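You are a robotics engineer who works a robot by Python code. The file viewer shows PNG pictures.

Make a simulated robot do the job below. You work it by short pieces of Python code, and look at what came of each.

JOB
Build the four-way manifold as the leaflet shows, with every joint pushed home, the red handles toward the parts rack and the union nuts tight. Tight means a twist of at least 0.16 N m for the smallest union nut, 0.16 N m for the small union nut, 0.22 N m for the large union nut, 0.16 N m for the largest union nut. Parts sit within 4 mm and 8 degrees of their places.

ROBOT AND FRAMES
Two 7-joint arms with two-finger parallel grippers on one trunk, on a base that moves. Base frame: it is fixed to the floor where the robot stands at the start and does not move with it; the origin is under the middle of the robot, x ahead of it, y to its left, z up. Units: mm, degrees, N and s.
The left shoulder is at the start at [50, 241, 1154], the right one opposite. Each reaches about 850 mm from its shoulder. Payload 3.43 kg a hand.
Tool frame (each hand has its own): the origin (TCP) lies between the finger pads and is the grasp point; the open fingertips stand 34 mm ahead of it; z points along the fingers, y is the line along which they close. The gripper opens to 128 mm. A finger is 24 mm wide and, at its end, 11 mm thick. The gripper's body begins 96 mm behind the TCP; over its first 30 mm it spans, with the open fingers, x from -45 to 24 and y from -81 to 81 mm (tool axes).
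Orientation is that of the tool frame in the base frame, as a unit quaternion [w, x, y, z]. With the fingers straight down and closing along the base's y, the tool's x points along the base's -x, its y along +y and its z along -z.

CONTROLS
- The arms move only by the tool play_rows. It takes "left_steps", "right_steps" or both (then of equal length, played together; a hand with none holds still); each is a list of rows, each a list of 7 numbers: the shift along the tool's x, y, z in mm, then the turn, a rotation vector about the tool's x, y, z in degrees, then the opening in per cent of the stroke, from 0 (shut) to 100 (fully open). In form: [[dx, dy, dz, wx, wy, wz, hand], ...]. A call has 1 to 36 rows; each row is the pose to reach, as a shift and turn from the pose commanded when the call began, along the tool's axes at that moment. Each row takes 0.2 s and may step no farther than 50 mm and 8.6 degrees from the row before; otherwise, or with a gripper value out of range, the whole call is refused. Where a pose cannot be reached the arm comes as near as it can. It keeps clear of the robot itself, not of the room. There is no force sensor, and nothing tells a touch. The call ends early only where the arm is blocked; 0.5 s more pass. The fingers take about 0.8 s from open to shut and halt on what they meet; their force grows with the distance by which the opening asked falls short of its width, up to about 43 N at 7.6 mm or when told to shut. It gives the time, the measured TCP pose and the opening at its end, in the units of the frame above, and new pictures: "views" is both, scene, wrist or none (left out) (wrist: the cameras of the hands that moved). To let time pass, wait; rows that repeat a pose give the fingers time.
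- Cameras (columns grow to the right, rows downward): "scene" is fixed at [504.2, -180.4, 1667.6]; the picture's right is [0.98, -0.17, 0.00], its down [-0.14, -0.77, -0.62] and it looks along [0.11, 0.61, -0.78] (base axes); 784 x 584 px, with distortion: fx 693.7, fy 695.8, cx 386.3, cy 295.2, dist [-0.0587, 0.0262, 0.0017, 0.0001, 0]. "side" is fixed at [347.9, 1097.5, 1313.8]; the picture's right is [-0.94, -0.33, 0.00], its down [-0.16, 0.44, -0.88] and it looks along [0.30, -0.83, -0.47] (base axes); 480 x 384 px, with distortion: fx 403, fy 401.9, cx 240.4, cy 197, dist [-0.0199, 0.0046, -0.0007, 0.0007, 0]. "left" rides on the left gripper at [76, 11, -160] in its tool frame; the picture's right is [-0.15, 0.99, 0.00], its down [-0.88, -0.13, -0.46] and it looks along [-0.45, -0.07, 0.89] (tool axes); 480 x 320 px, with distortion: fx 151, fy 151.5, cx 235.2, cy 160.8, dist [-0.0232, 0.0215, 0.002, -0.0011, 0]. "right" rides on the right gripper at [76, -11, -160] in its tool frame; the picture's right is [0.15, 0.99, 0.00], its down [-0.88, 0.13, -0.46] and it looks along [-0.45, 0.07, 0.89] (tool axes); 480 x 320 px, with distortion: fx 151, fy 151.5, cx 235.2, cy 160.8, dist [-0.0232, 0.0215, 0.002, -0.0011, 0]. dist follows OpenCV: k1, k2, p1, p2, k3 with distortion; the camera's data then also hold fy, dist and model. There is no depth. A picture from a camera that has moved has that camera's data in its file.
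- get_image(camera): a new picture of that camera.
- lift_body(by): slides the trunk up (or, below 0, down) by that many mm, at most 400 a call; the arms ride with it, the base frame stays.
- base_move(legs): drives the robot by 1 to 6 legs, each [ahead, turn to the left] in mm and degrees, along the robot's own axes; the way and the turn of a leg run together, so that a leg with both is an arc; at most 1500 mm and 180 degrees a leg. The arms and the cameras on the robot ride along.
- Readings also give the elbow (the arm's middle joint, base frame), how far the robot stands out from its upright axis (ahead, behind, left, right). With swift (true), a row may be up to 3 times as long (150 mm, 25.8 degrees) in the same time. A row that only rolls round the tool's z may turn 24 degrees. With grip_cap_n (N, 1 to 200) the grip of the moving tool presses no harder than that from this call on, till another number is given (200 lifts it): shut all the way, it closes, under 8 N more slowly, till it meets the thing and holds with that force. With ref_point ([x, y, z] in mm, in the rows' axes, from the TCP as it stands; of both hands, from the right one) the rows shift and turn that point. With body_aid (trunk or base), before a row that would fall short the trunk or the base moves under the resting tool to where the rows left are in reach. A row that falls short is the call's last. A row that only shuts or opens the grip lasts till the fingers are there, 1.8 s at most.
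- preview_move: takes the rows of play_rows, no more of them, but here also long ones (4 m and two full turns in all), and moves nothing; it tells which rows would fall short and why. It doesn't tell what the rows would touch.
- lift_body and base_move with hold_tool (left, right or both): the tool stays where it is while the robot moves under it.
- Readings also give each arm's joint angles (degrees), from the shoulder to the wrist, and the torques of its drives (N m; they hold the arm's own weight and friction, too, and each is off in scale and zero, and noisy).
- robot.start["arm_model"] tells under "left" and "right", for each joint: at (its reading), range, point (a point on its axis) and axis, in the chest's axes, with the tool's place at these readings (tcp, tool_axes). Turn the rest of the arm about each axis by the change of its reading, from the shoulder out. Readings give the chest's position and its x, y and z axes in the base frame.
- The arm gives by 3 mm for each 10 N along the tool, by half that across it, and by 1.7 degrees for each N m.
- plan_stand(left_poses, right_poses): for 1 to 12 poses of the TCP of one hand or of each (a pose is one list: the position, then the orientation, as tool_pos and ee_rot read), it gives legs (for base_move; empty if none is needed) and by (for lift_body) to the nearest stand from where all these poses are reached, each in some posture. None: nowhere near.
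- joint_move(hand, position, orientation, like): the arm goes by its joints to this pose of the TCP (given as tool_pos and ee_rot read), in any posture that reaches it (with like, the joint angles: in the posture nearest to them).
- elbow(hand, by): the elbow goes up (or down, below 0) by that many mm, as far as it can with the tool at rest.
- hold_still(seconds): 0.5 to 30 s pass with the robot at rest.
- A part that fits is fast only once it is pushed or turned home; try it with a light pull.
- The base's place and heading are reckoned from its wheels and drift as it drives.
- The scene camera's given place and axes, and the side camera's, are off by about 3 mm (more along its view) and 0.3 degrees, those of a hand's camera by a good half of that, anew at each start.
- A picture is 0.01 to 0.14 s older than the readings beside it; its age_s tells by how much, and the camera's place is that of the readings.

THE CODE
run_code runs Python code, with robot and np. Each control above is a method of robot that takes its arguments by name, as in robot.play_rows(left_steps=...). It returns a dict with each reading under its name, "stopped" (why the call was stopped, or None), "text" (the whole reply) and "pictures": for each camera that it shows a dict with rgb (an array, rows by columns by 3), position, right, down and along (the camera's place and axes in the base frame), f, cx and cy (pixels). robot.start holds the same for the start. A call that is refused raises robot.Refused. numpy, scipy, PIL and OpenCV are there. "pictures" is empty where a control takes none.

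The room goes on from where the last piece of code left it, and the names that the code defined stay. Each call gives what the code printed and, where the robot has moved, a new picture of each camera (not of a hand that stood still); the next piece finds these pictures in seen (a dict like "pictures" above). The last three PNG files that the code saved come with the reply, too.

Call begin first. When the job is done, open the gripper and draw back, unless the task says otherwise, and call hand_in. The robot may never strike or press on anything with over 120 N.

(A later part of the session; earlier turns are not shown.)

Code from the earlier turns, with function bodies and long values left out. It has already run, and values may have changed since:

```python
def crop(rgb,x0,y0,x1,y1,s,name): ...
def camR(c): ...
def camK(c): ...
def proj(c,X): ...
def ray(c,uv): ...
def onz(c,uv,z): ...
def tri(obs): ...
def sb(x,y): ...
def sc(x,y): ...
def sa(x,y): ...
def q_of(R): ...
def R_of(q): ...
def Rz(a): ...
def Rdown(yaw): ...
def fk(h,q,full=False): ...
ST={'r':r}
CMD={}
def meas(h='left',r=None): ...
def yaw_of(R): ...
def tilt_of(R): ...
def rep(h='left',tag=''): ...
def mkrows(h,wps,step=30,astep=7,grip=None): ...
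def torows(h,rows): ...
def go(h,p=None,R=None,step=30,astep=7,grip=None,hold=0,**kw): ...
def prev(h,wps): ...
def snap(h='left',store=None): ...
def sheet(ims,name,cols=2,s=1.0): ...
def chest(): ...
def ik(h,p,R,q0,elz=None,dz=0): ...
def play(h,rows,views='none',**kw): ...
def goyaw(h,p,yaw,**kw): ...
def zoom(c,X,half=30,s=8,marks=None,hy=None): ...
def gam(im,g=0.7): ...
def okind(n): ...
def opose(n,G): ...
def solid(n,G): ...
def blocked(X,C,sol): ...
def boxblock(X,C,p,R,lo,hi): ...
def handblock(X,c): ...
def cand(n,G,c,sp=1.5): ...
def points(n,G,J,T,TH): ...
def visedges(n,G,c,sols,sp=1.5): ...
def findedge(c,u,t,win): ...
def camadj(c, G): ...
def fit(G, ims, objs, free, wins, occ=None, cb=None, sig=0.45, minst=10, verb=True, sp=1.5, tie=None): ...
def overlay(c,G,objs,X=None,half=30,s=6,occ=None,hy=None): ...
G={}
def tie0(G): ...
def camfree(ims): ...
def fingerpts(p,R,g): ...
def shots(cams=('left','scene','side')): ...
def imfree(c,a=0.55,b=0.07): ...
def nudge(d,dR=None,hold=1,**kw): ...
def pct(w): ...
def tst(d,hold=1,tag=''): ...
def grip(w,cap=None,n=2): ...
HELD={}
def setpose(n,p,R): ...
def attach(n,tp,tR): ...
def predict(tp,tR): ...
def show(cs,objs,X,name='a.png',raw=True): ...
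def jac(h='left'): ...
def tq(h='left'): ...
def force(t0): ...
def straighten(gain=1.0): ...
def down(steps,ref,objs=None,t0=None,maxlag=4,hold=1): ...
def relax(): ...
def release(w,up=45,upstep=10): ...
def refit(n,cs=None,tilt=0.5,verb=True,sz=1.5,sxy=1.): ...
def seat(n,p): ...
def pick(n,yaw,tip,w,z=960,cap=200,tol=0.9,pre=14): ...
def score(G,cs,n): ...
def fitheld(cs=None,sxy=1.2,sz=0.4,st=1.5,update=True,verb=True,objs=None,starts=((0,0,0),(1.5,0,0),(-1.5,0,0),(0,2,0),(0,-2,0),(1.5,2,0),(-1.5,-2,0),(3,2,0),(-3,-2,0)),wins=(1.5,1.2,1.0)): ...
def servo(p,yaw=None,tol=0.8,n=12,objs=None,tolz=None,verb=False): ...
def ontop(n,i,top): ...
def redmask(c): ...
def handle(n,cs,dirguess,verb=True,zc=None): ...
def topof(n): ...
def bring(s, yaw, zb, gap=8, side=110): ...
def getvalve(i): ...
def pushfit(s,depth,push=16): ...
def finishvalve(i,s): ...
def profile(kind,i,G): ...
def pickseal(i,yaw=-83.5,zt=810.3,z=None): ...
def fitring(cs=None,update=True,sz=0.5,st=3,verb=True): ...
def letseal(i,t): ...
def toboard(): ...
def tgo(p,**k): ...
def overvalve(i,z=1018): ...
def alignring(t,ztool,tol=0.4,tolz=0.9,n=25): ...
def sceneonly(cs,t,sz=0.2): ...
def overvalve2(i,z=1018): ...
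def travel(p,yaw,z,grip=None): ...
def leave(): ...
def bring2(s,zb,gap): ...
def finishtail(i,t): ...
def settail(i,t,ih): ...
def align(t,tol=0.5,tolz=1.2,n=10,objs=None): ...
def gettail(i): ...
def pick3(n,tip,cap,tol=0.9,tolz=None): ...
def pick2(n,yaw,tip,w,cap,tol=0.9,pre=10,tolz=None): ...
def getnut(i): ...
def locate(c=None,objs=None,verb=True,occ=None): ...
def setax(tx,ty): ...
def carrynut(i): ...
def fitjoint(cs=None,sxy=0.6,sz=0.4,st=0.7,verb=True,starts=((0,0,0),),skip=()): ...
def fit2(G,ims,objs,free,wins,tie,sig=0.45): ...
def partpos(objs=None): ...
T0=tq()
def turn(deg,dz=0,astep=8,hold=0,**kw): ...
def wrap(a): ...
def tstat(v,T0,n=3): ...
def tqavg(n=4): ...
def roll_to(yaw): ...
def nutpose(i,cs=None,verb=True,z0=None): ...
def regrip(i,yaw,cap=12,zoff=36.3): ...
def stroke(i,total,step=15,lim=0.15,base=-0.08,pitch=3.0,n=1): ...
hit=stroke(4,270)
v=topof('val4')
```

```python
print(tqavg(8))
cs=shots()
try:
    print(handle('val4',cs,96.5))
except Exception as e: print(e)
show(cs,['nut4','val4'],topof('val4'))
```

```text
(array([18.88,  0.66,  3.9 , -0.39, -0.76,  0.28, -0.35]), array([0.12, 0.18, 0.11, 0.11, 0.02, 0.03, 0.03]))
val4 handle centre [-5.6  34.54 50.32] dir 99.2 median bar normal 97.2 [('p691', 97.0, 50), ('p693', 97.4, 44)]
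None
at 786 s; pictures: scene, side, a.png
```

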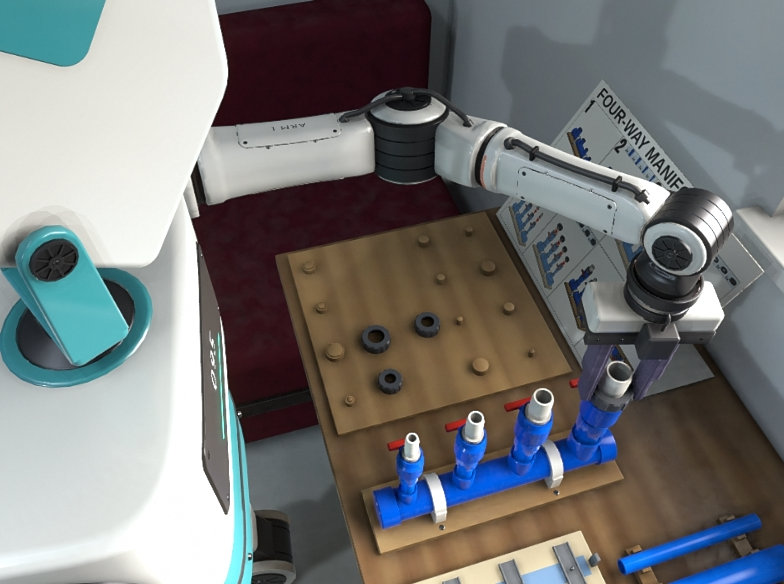

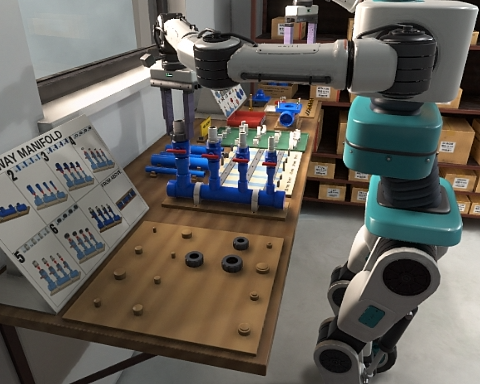

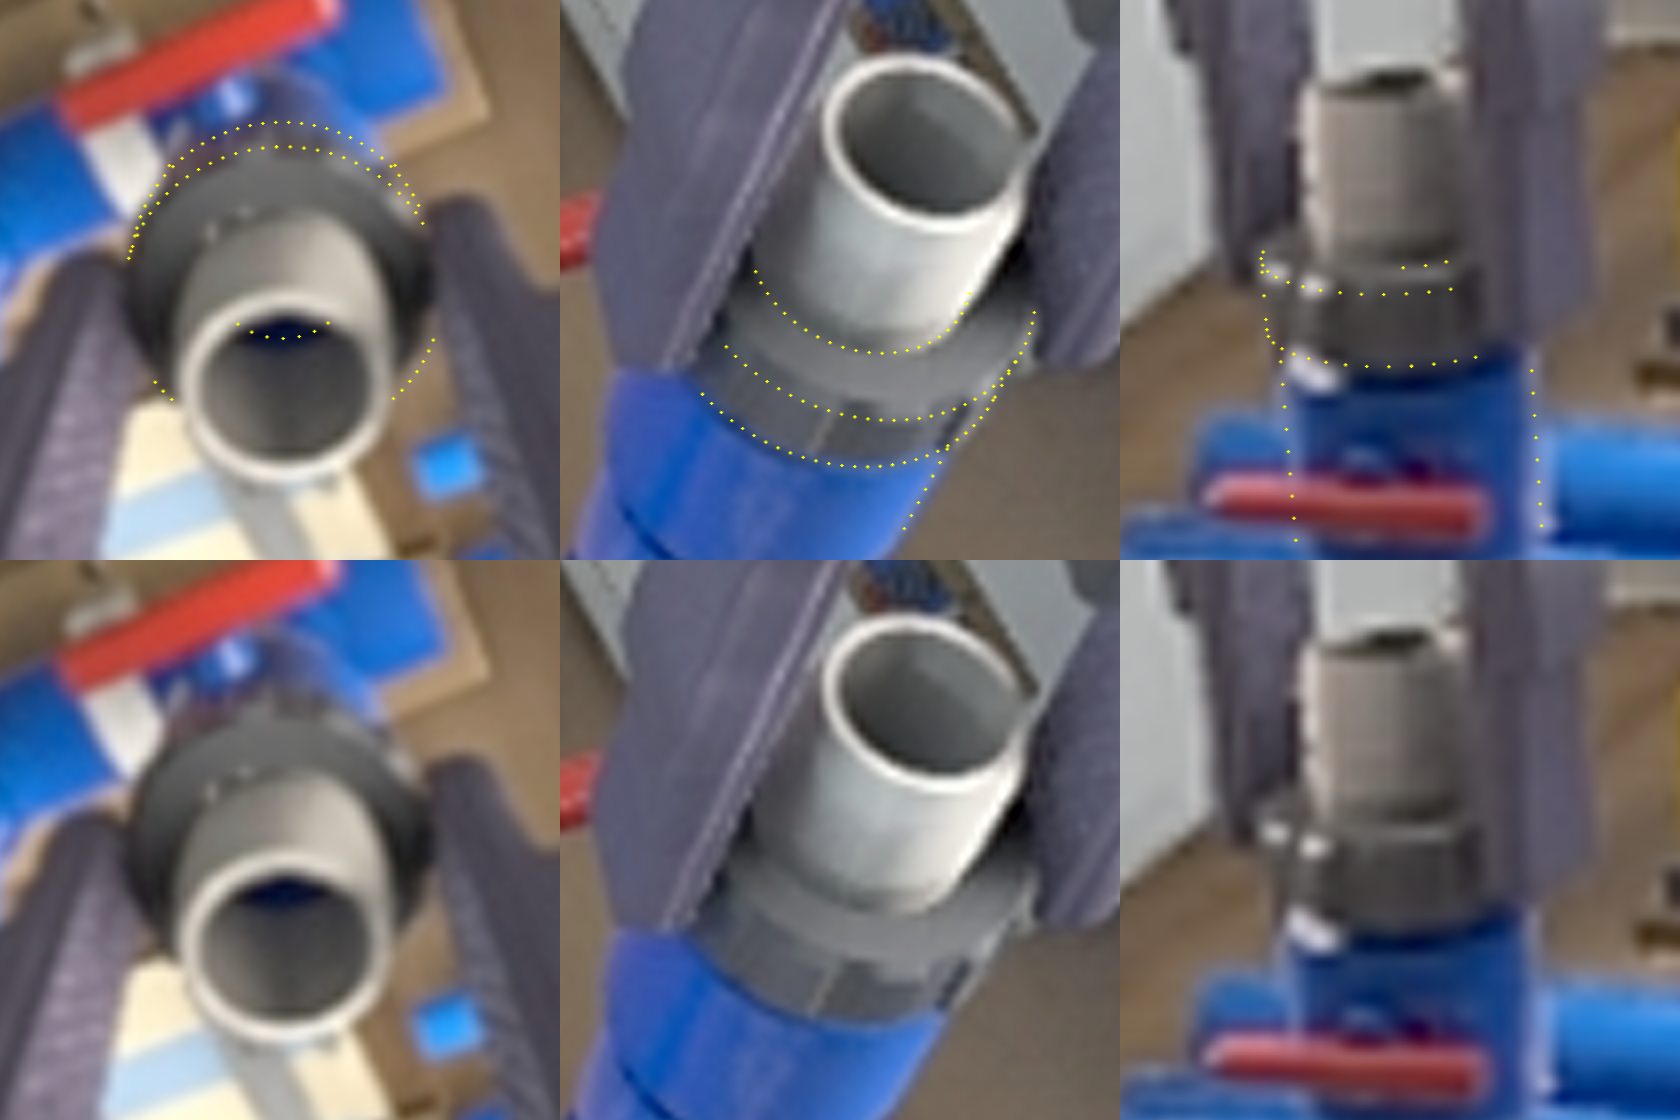

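```python
for k in range(3):
    turn(-2); t7,_=tstat(v,T0,5)
    if t7<-0.5: break
cs=shots(); handle('val4',cs,96.5); show(cs,['nut4','val4'],topof('val4'))
```

```text
yaw -101.5 ylag 0.38 nutz -9.8 lag [ 0.44 -1.88  2.07] t7 -0.44 F [ 1.  2. -0.] g 51.1 q7 -51.1
yaw -103.5 ylag 0.59 nutz -9.8 lag [ 0.34 -1.98  2.07] t7 -0.51 F [ 2. -1.  0.] g 51.0 q7 -52.6
val4 handle centre [-4.45 35.84 49.94] dir 97.1 median bar normal 96.9 [('p694', 96.6, 52), ('p696', 97.3, 45)]
at 791 s; pictures: scene, left, side, a.png
```

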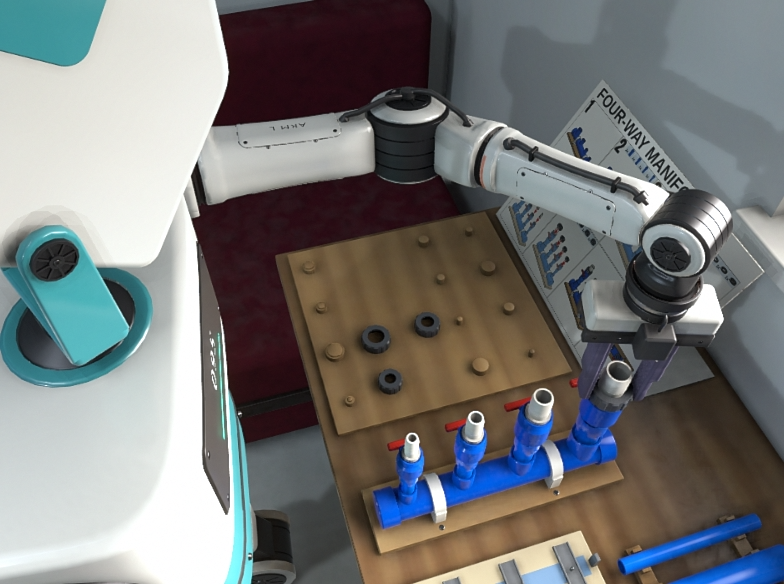

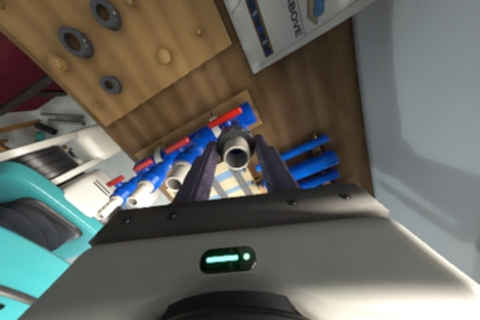

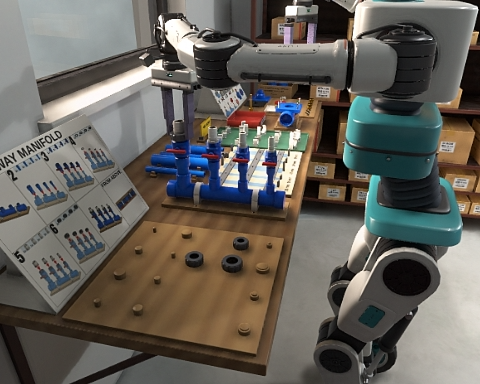

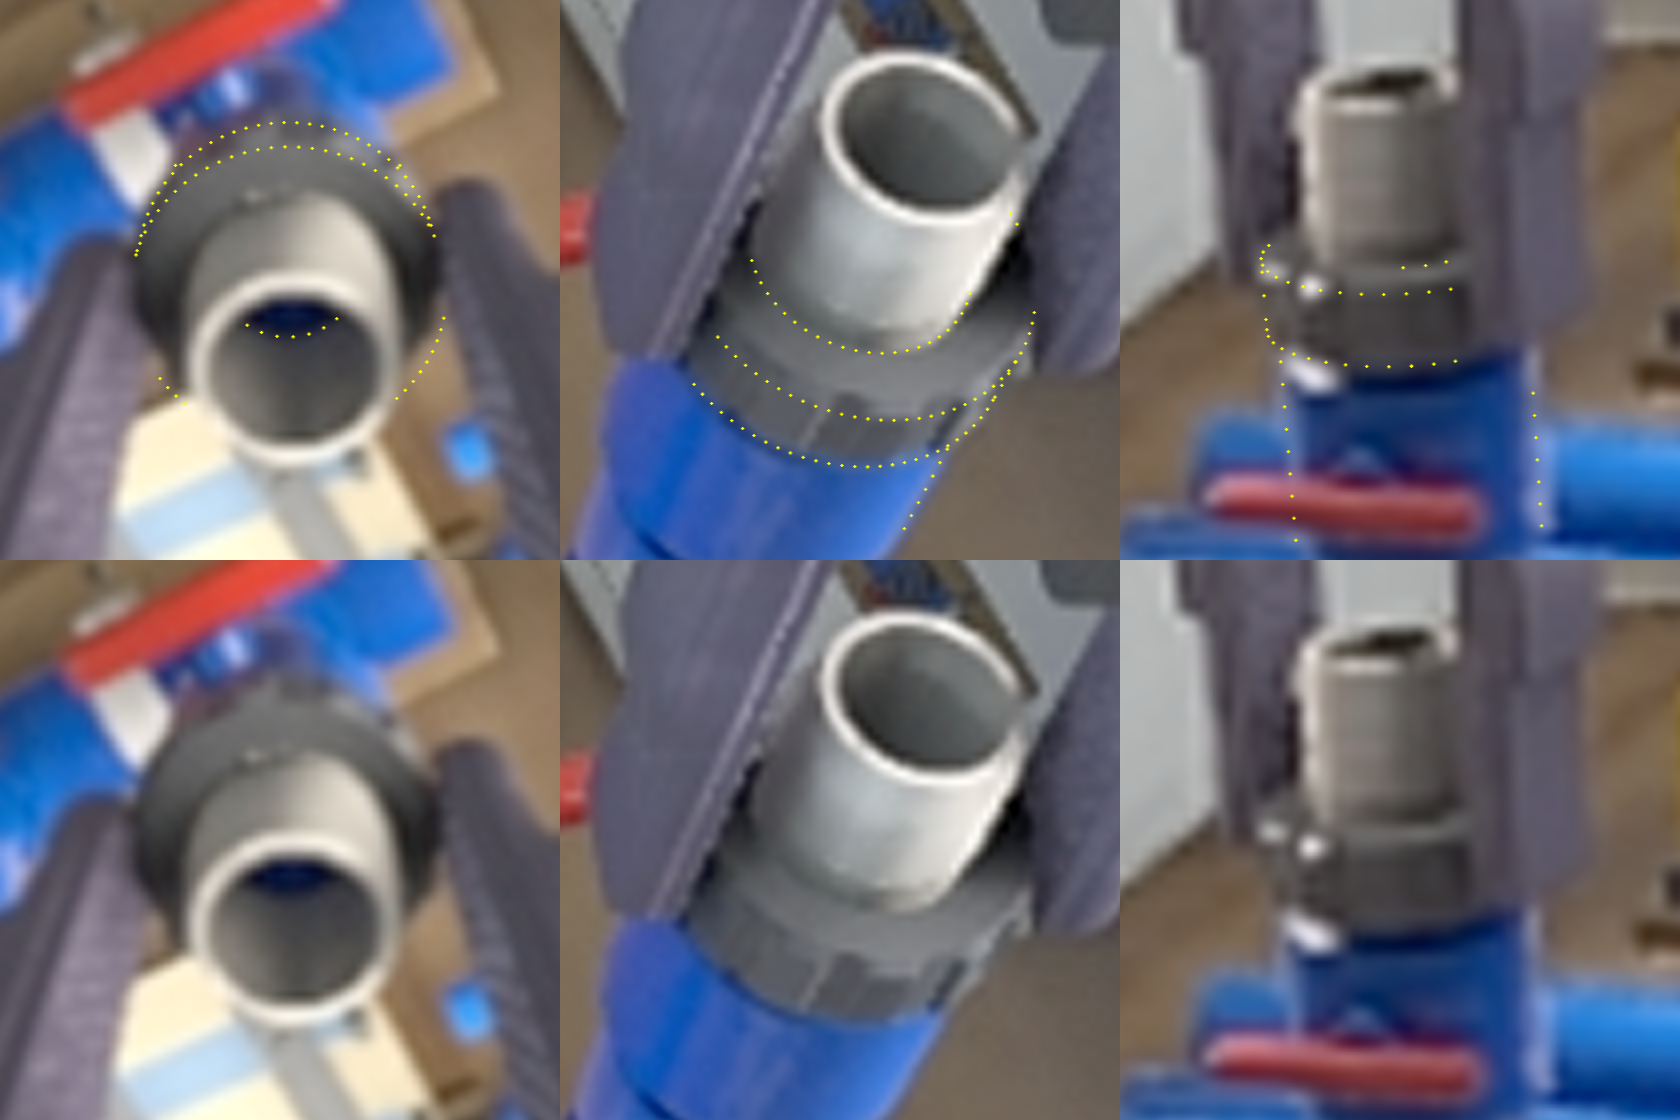

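```python
grip(2*G['nut4:ro']+12,n=3); print('t7 after release',tqavg(5)[0][6])
roll_to(-83.5); p,a,cs=nutpose(4,z0=topof('val4')[2]-9)
print(CMD['left'][0]); 
nudge([0,0,1000.2+34.5+14-CMD['left'][0][2]],step=10,hold=0); seat('nut4',p); rep()
cs=shots(); show(cs,['nut4','val4','tail4'],topof('val4'))
```

```text
t7 after release -0.092
  nut rel [ 0.09  0.25 -8.56] tilt [ 1.04 -0.51] tool rel [ 0.44 -2.15 28.45] [np.float64(0.47), np.float64(0.4), np.float64(0.47)]
[838.06 187.68 989.93]
 l p [ 838.8  185.9 1051.4] yaw -83.4 tilt [0.23 0.26] cmd-p [-0.74  1.78 -2.7 ] g 63.8 q [94.0, 7.3, -78.9, 57.2, 86.7, -102.0, -34.2] tq [17.98, -0.4, 3.91, -0.52, -0.04, 0.01, -0.17] chz 1201.4
at 797 s; pictures: scene, left, side, a.png
```

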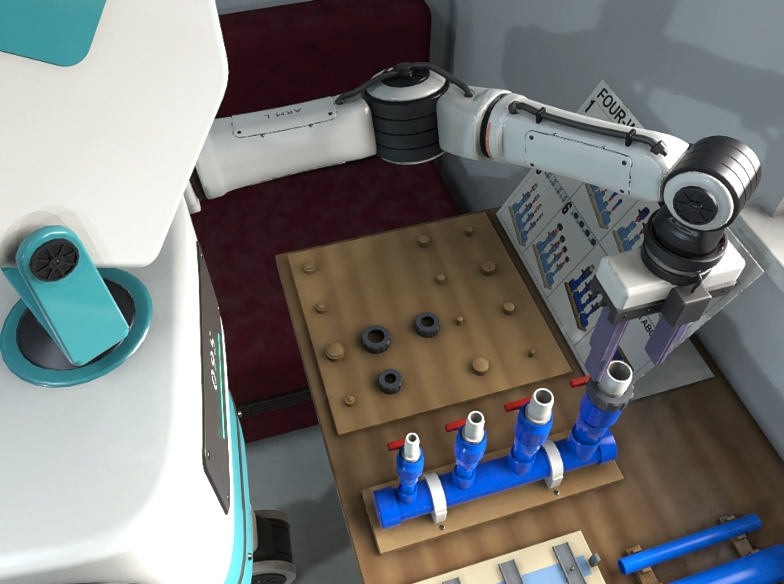

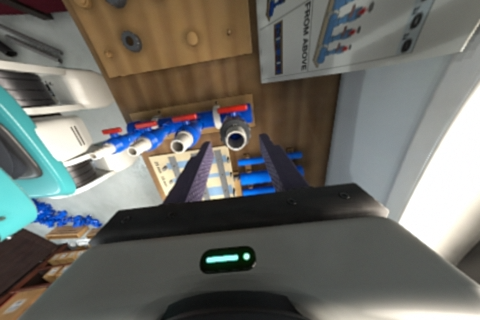

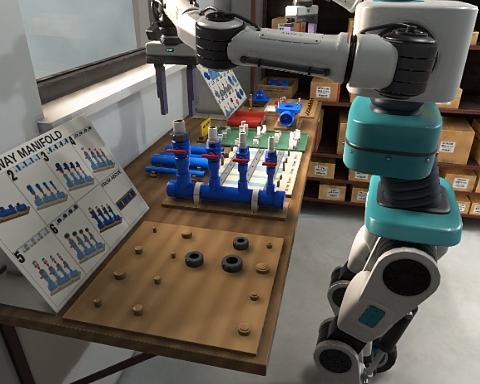

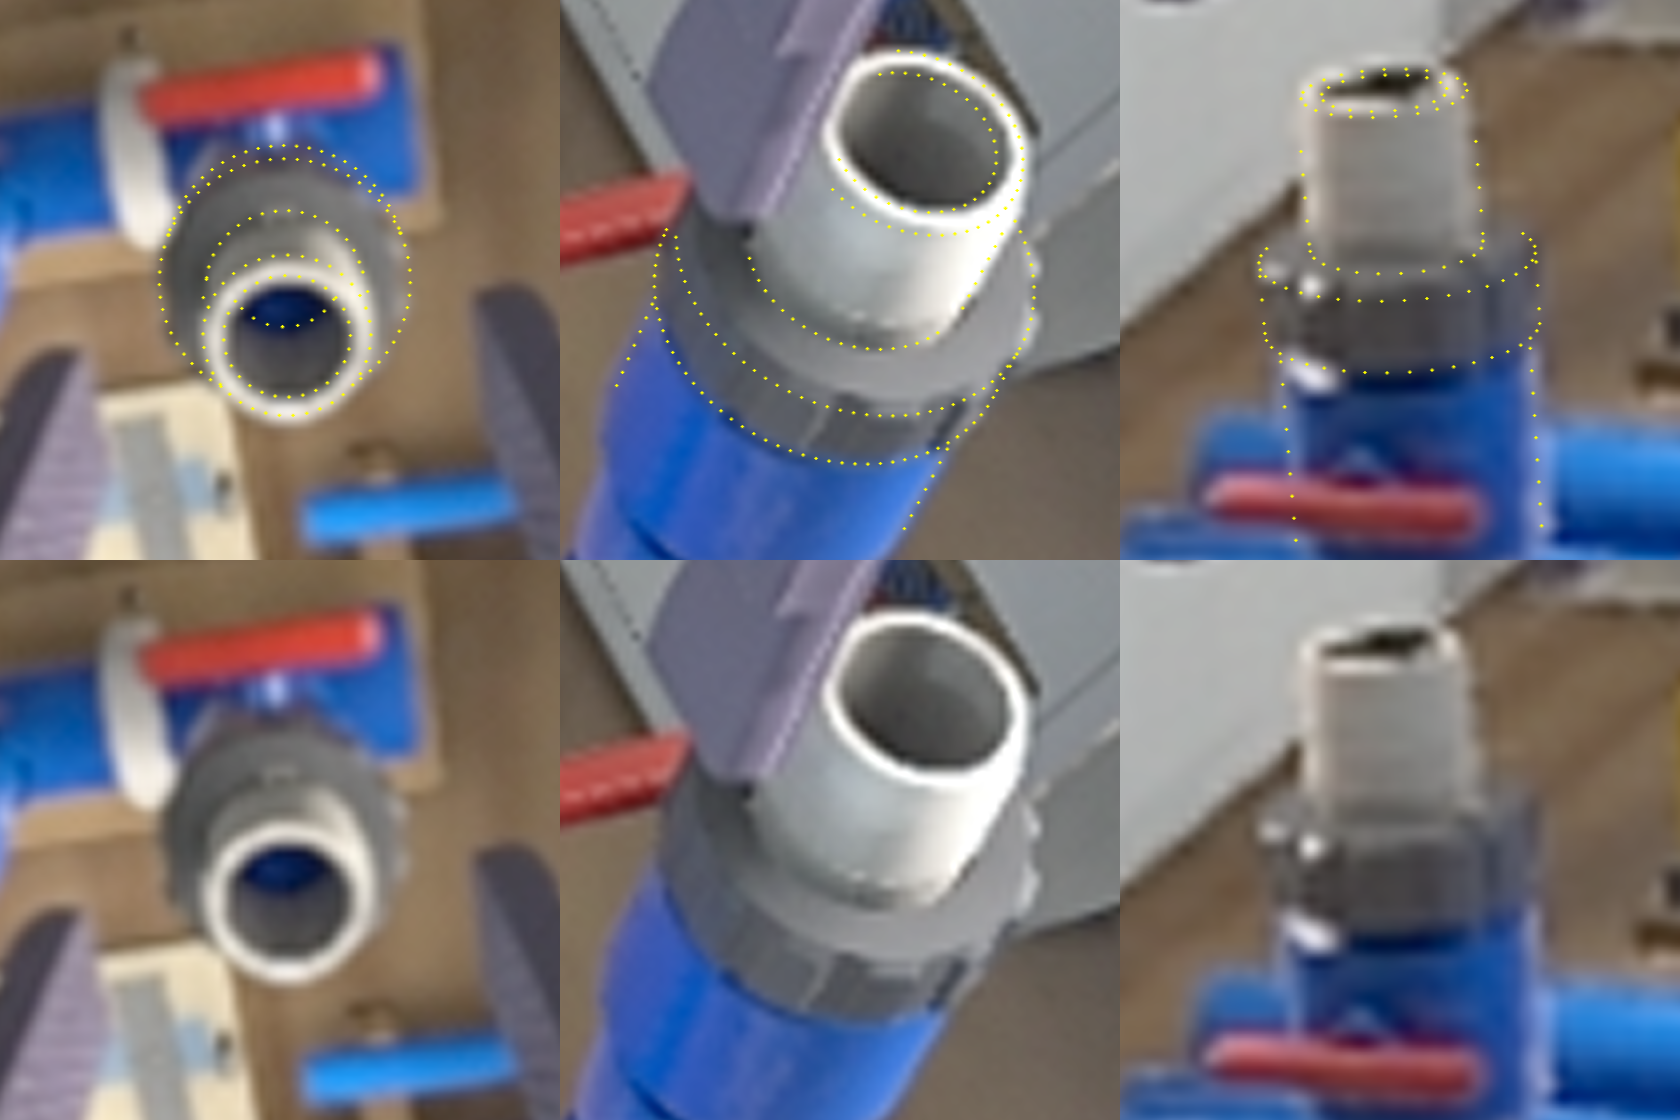

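```python
leave(); pick2('nut3',-83.5,12.5,2*G['nut3:ro']+15,20,tolz=1.0)
```

```text
over [0.9  1.35 2.21] score 0.45
  servo errs [ 2.   2.1 -3.1] [-1.   0.6 -1. ] [-0.9  0.7 -1. ] [-1.1  0.7 -1.1] [ 0.1 -0.  -0.1] yaw -83.52 tilt [ 0.25 -0.06]
 l p [599.3 435.2 806.8] yaw -83.5 tilt [ 0.09 -0.08] cmd-p [-0.46  1.44 -2.83] g 44.8 q [59.9, 71.2, -89.8, 123.5, 65.5, -72.2, -28.0] tq [8.31, 3.35, 4.03, 1.83, -0.09, 0.02, -0.1] chz 1201.4 
  inhand [ 0.21  0.   37.52]
at 810 s; pictures: scene, left, side
```

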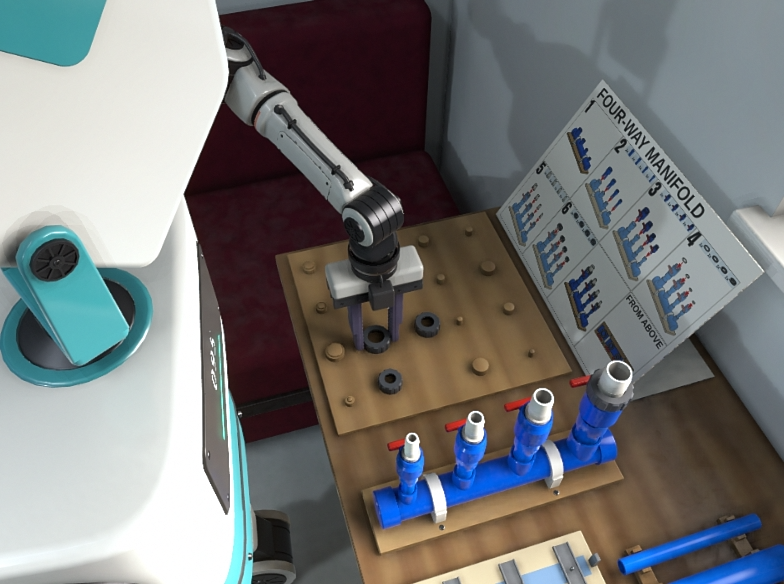

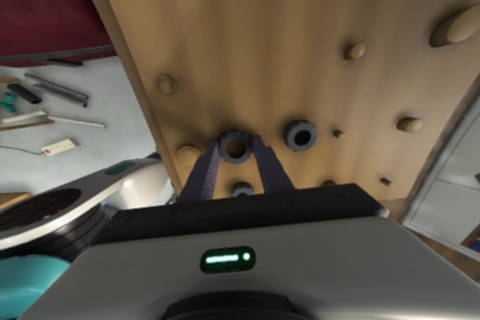

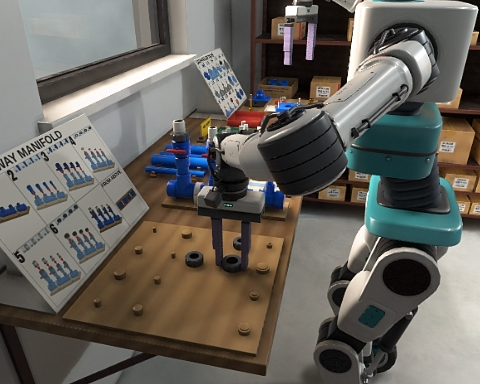

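```python
t,cs,ih=carrynut(3); print(ih, HELD['p'])
p,Ro,a,R,cs=fitjoint(cs,starts=((0,0,0),(1,0,0),(-1,0,0),(0,1,0),(0,-1,0)))
show(cs,['nut3','tail3'],t+[0,0,5])
```

```text
l p [ 749.6  177.6 1034.3] yaw -83.5 tilt [ 0.09 -0.08] cmd-p [-1.17 -0.49 -2.26] g 44.8 q [92.7, 16.9, -81.1, 86.3, 91.9, -99.6, -14.5] tq [15.47, 0.63, 4.69, -0.87, -0.15, 0.1, -0.11] chz 1200.3 
  tool [ 749.4   178.02 1031.95] | part [748.7  176.88 994.99] tilt [ 1.36 -1.63] shift [-0.73 -1.35  0.56] inhand [-1.05 -0.87 36.95] g 44.8
err fit [-0.29  0.44 -5.47] err pred [-1.01 -0.91 -4.91]
[-1.05 -0.87 36.95] [ 0.21  0.   37.52]
  tool [ 749.43  177.89 1032.57] corr [-0.17  0.29 -1.73] | part [749.12 176.53 995.13] tilt [ 0.21 -0.73] inhand [-1.29 -0.51 37.44] scores [320.9, 304.1, 335.6, 316.2, 348.1]
at 820 s; pictures: scene, left, side, a.png
```

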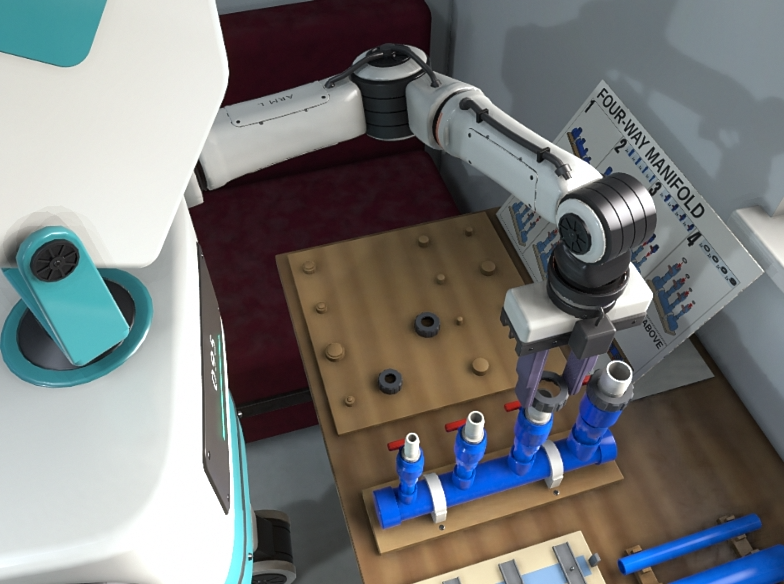

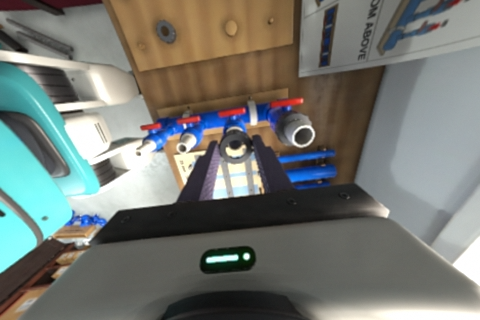

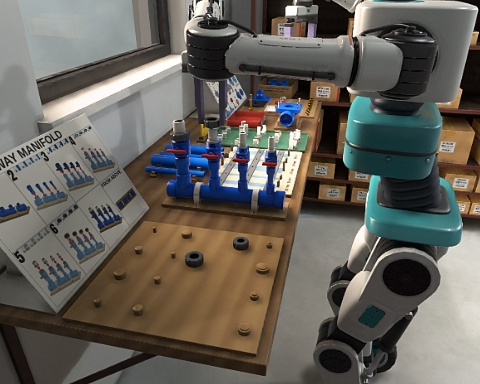

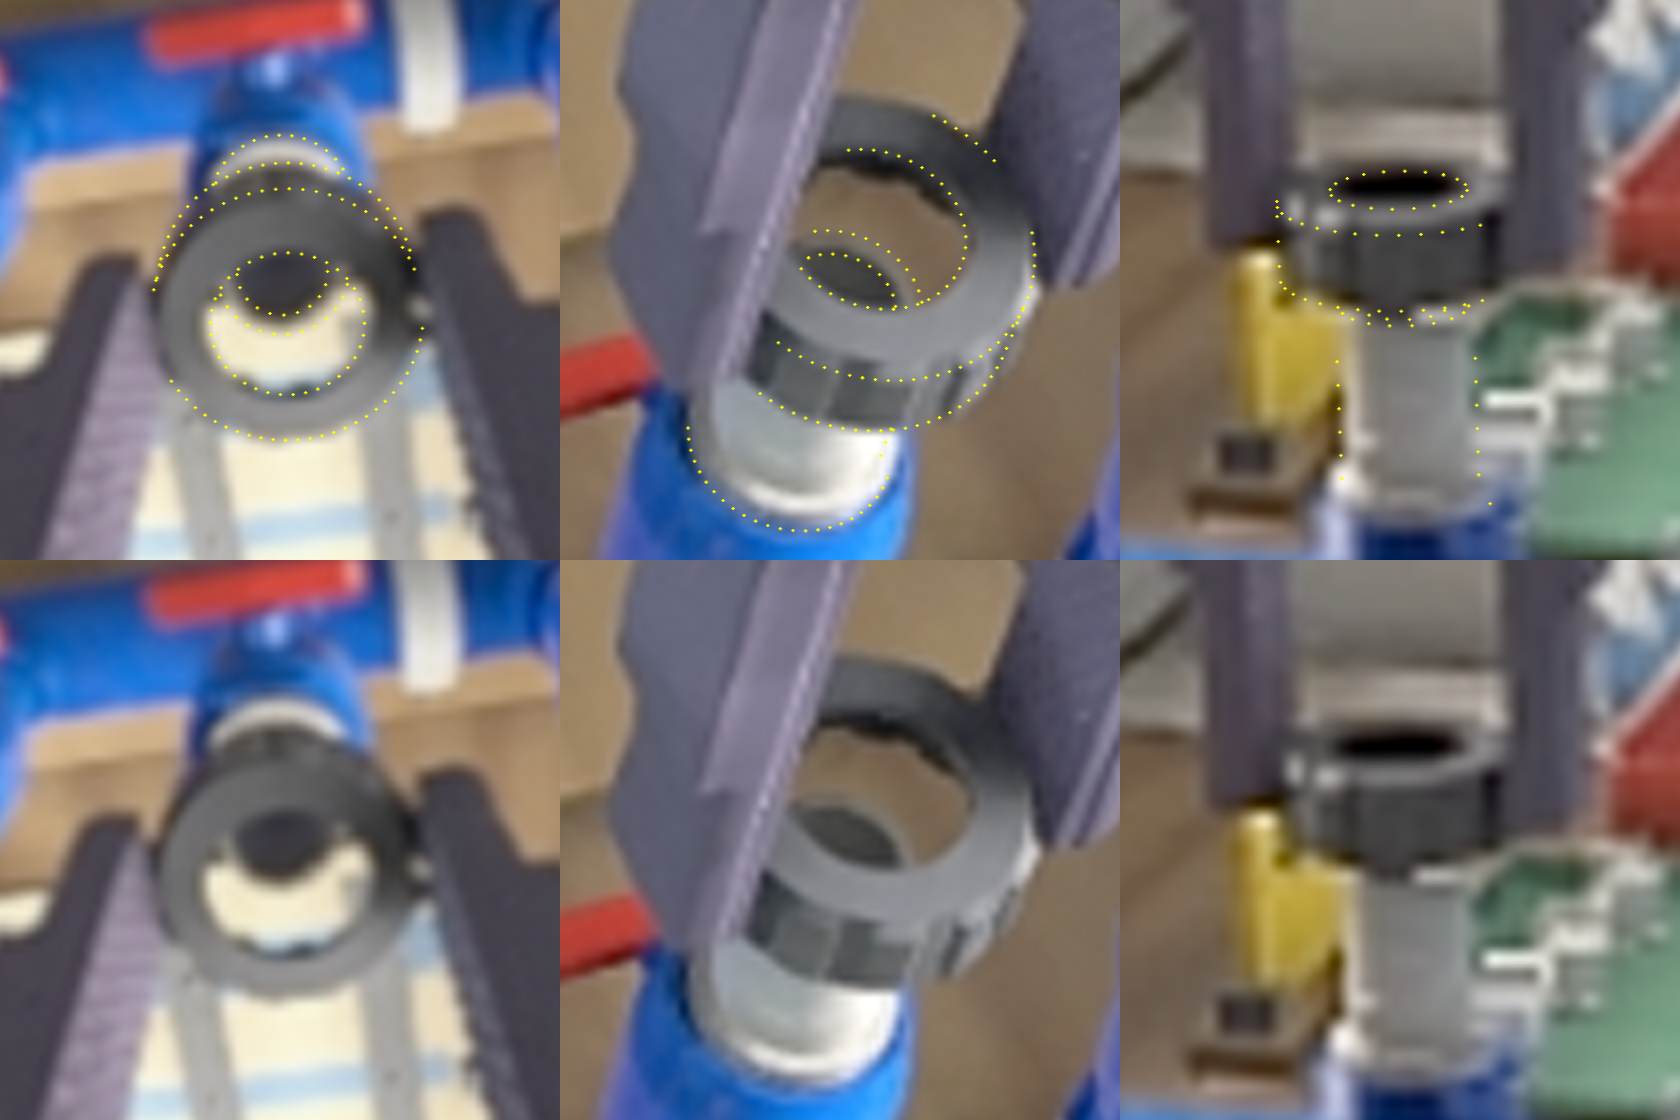

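```python
HELD['p']=np.array([-0.9,-0.35,37.3])
nudge([0,0,-11],step=4); e=align(t+[0,0,-9],tol=0.6,tolz=1.5,n=10); rep()
show(ST['cs'],['nut3','tail3'],t+[0,0,0])
```

```text
align errs [-0.5  1.7 -3.9] [ 0.9 -0.4  1.5] [-0.1  0.4 -0.4]
 l p [ 748.8  177.6 1019.4] yaw -83.5 tilt [ 0.09 -0.08] cmd-p [-0.12  0.99 -1.43] g 44.8 q [91.2, 17.3, -81.8, 87.0, 90.7, -98.5, -14.4] tq [16.36, -0.43, 5.06, -0.27, -0.06, -0.07, -0.05] chz 1200.3
at 822 s; pictures: scene, left, side, a.png
```

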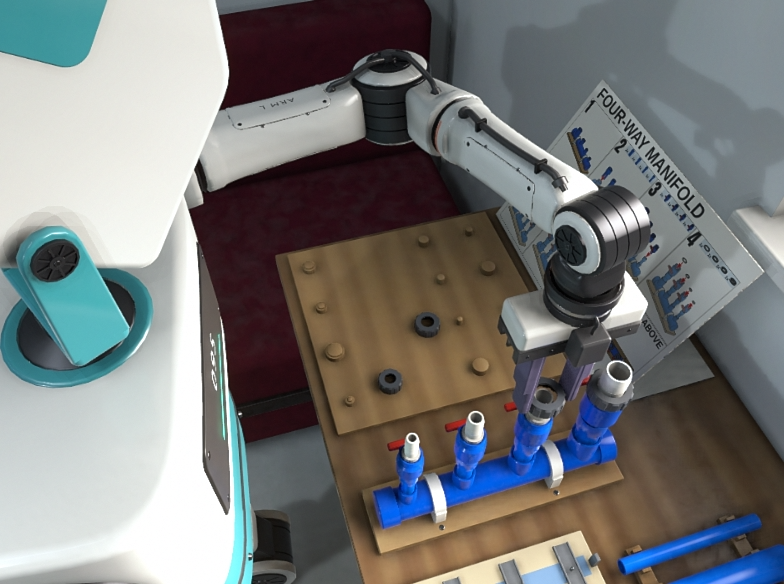

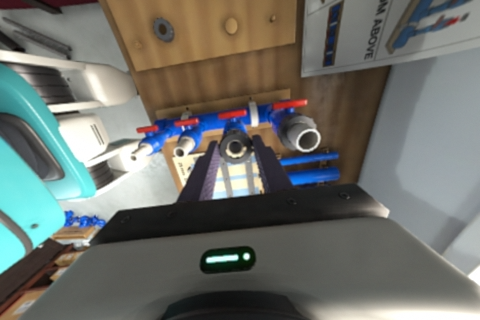

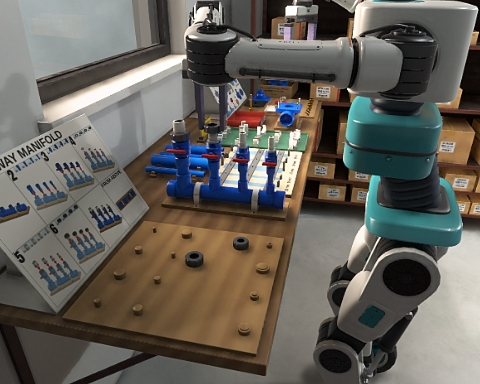

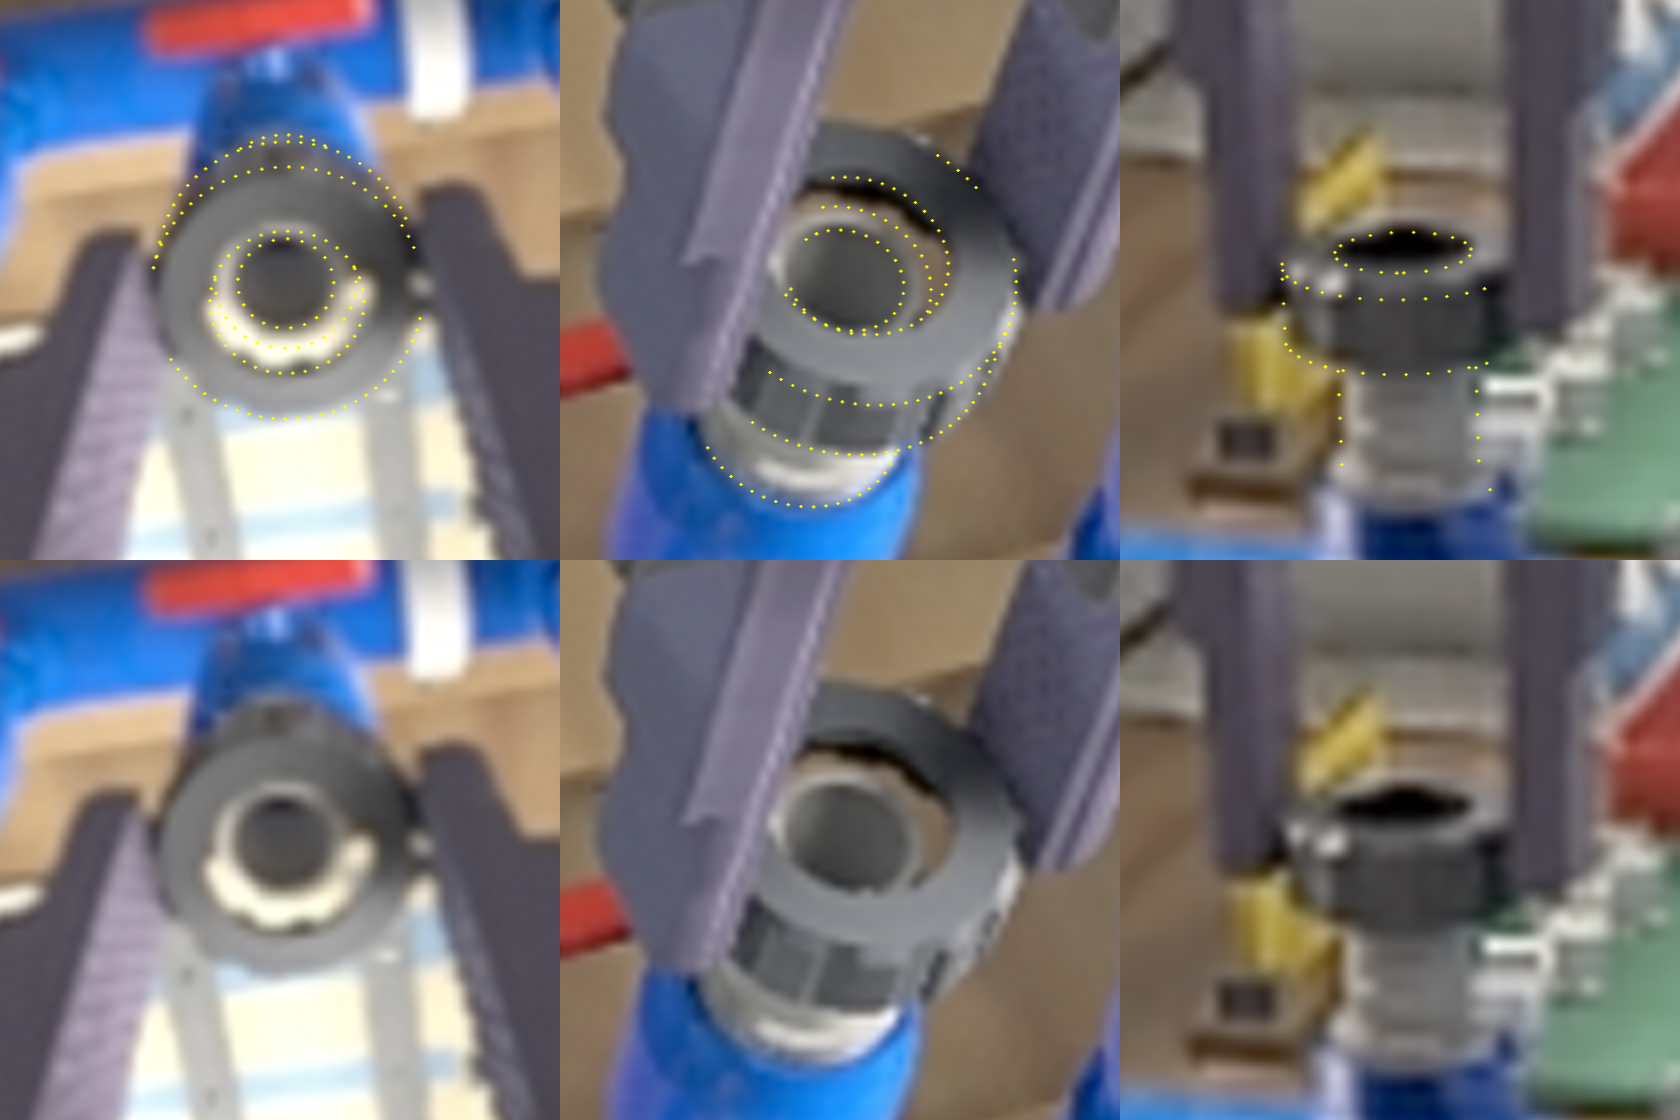

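```python
T0=tqavg(3)[0]; v=topof('val3')
p,lag=down([3,3,3,3],v,t0=T0,maxlag=3.5)
show(ST['cs'],['nut3','tail3'],t+[0,0,-10])
```

```text
part-ref [ 0.86 -0.56 25.77] lag [ 0.9  -0.74  0.17] read lag [ 0.62 -1.29  1.53] F [ 1.  0. -1.] tilt [ 0.09 -0.08] g 44.8
  part-ref [ 0.71 -0.83 23.6 ] lag [-0.1  -1.99  1.44] read lag [ 0.92 -1.69  2.73] F [ 1.  0. -0.] tilt [ 0.03 -0.05] g 44.8
  part-ref [ 0.8  -0.47 19.81] lag [-0.73 -0.93  0.36] read lag [ 0.12 -2.09  1.43] F [ 1. -0. -1.] tilt [ 0.07 -0.06] g 44.8
  part-ref [ 0.9  -0.73 17.72] lag [-0.48 -1.32  1.38] read lag [ 0.82 -2.29  2.33] F [ 0.  1. -1.] tilt [ 0.07 -0.03] g 44.8
at 825 s; pictures: scene, left, side, a.png
```

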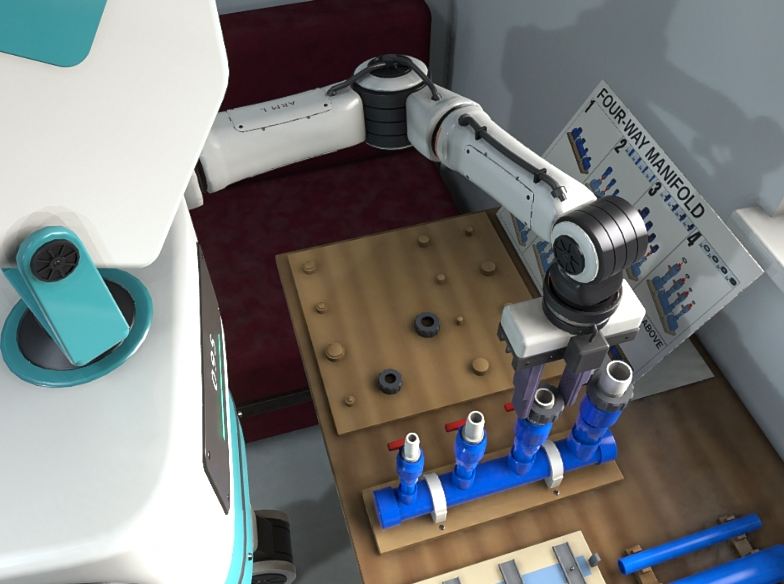

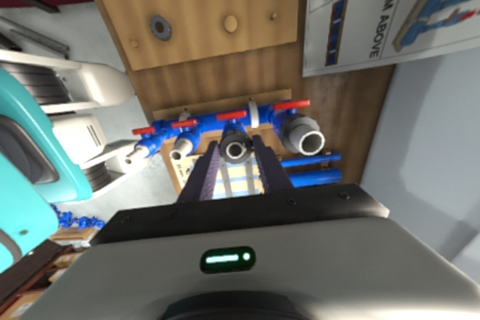

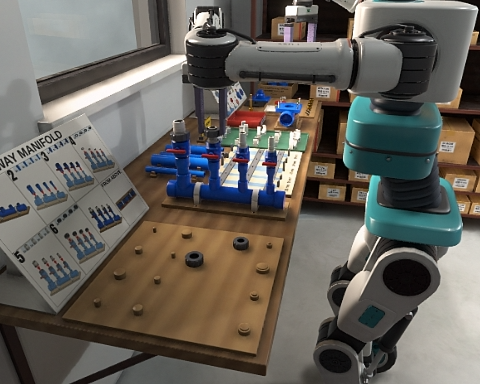

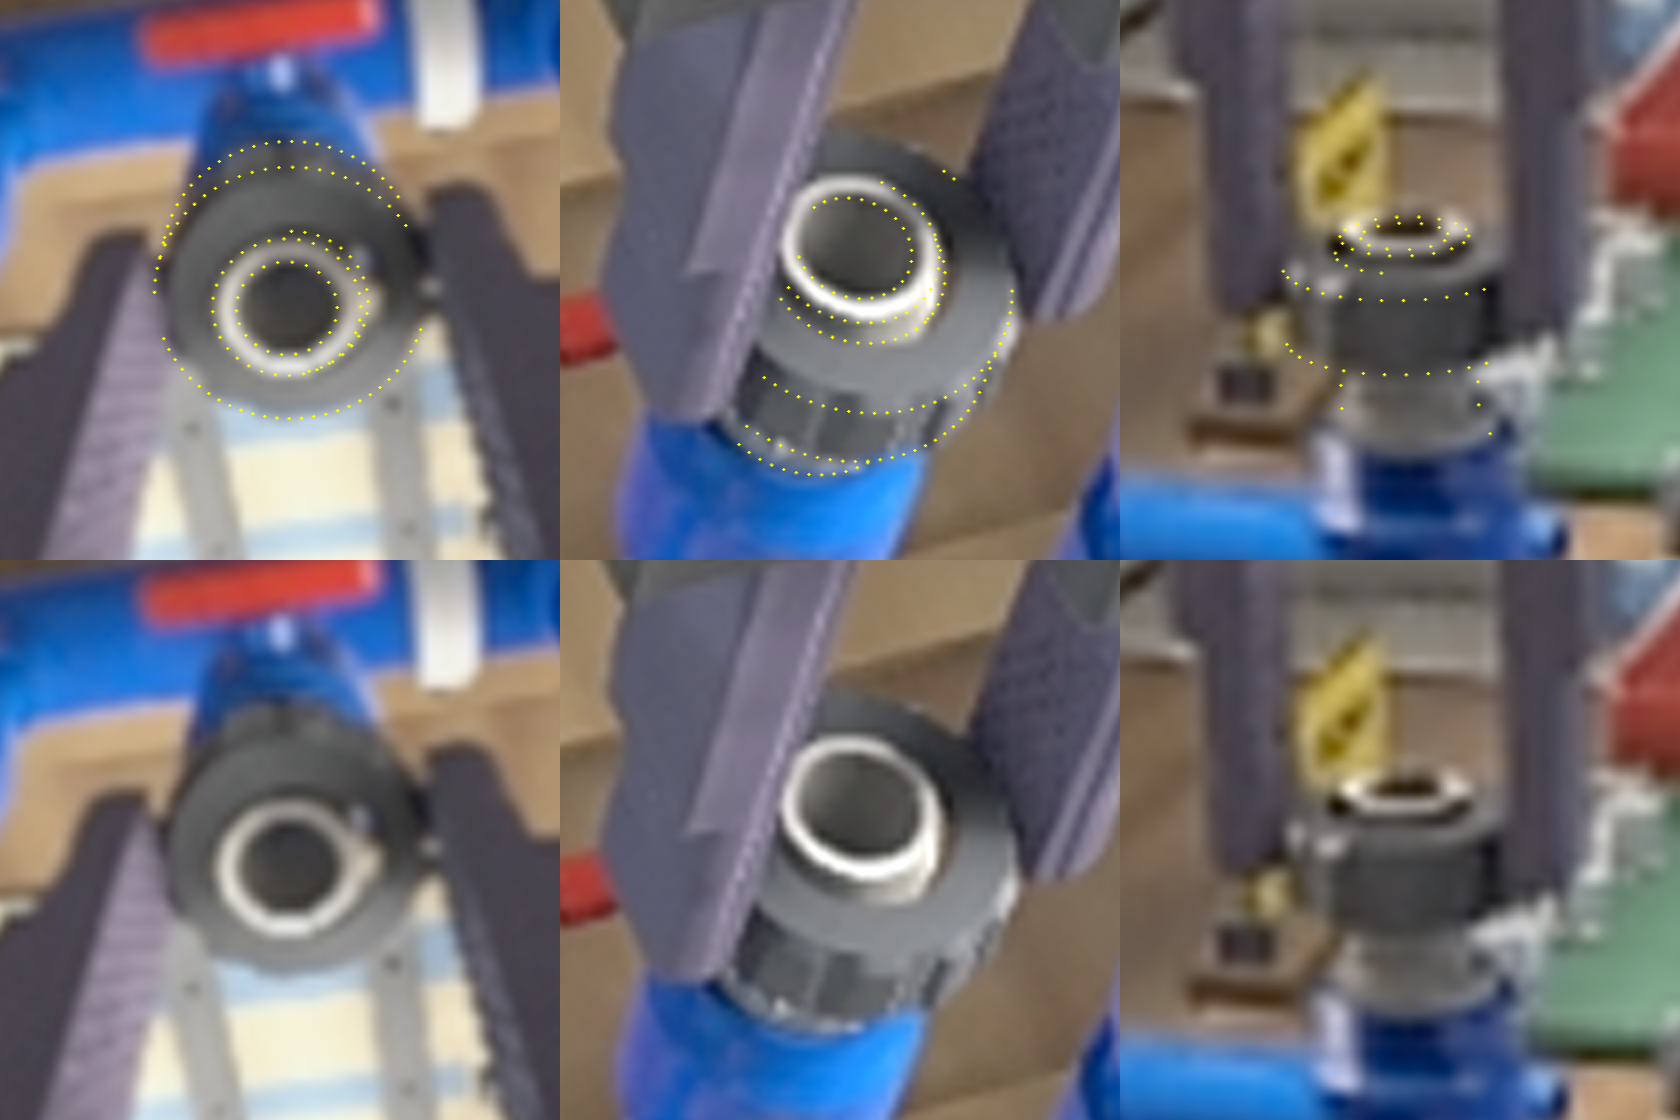

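```python
nudge([-0.6,0.4,0],hold=0)
p,lag=down([3,3,3,3,3,2,2,2,2],v,t0=T0,maxlag=3.2)
show(ST['cs'],['nut3','tail3'],v+[0,0,10])
```

```text
part-ref [ 0.59 -0.8  13.91] lag [ 1.36 -2.    0.46] read lag [ 0.62 -2.19  1.83] F [-1.  1. -0.] tilt [ 0.08 -0.04] g 44.8
  part-ref [-0.07 -0.81 11.87] lag [-0.97 -1.45  1.43] read lag [-0.58 -2.69  3.03] F [-0.  1. -1.] tilt [ 0.08 -0.09] g 44.8
  part-ref [ 0.33 -0.9   8.79] lag [ 0.59 -1.69  1.73] read lag [ 1.22 -2.29  3.33] F [ 0.  1. -0.] tilt [ 0.04 -0.04] g 44.8
  part-ref [ 0.41 -1.08  5.46] lag [ 0.41 -2.62  1.2 ] read lag [ 0.22 -2.39  2.43] F [ 1. -0. -1.] tilt [ 0.24 -0.04] g 44.8
  part-ref [-0.14 -0.87  3.17] lag [-0.84 -1.9   1.84] read lag [-0.58 -1.79  2.63] F [ 0.  0. -1.] tilt [ 0.07 -0.06] g 44.8
  part-ref [0.76 0.23 0.78] lag [ 1.25 -0.38  1.51] read lag [ 0.82 -1.09  2.93] F [-0.  1. -1.] tilt [ 0.07 -0.04] g 44.8
  part-ref [ 0.67 -0.04 -0.77] lag [ 1.24 -0.06  1.91] read lag [ 1.22 -0.89  3.83] F [ 1. -2. -4.] tilt [ 0.08 -0.03] g 44.8
  part-ref [-0.39 -0.27 -2.96] lag [-0.15 -1.18  1.78] read lag [ 0.02 -0.59  3.53] F [ 1. -1. -2.] tilt [-0.    0.01] g 44.8
  part-ref [-0.34 -0.18 -3.13] lag [-0.2  -1.04  3.55] read lag [ 0.12 -0.49  5.53] F [ 3. -2. -5.] tilt [ 0.1  -0.07] g 44.8
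at 830 s; pictures: scene, left, side, a.png
```

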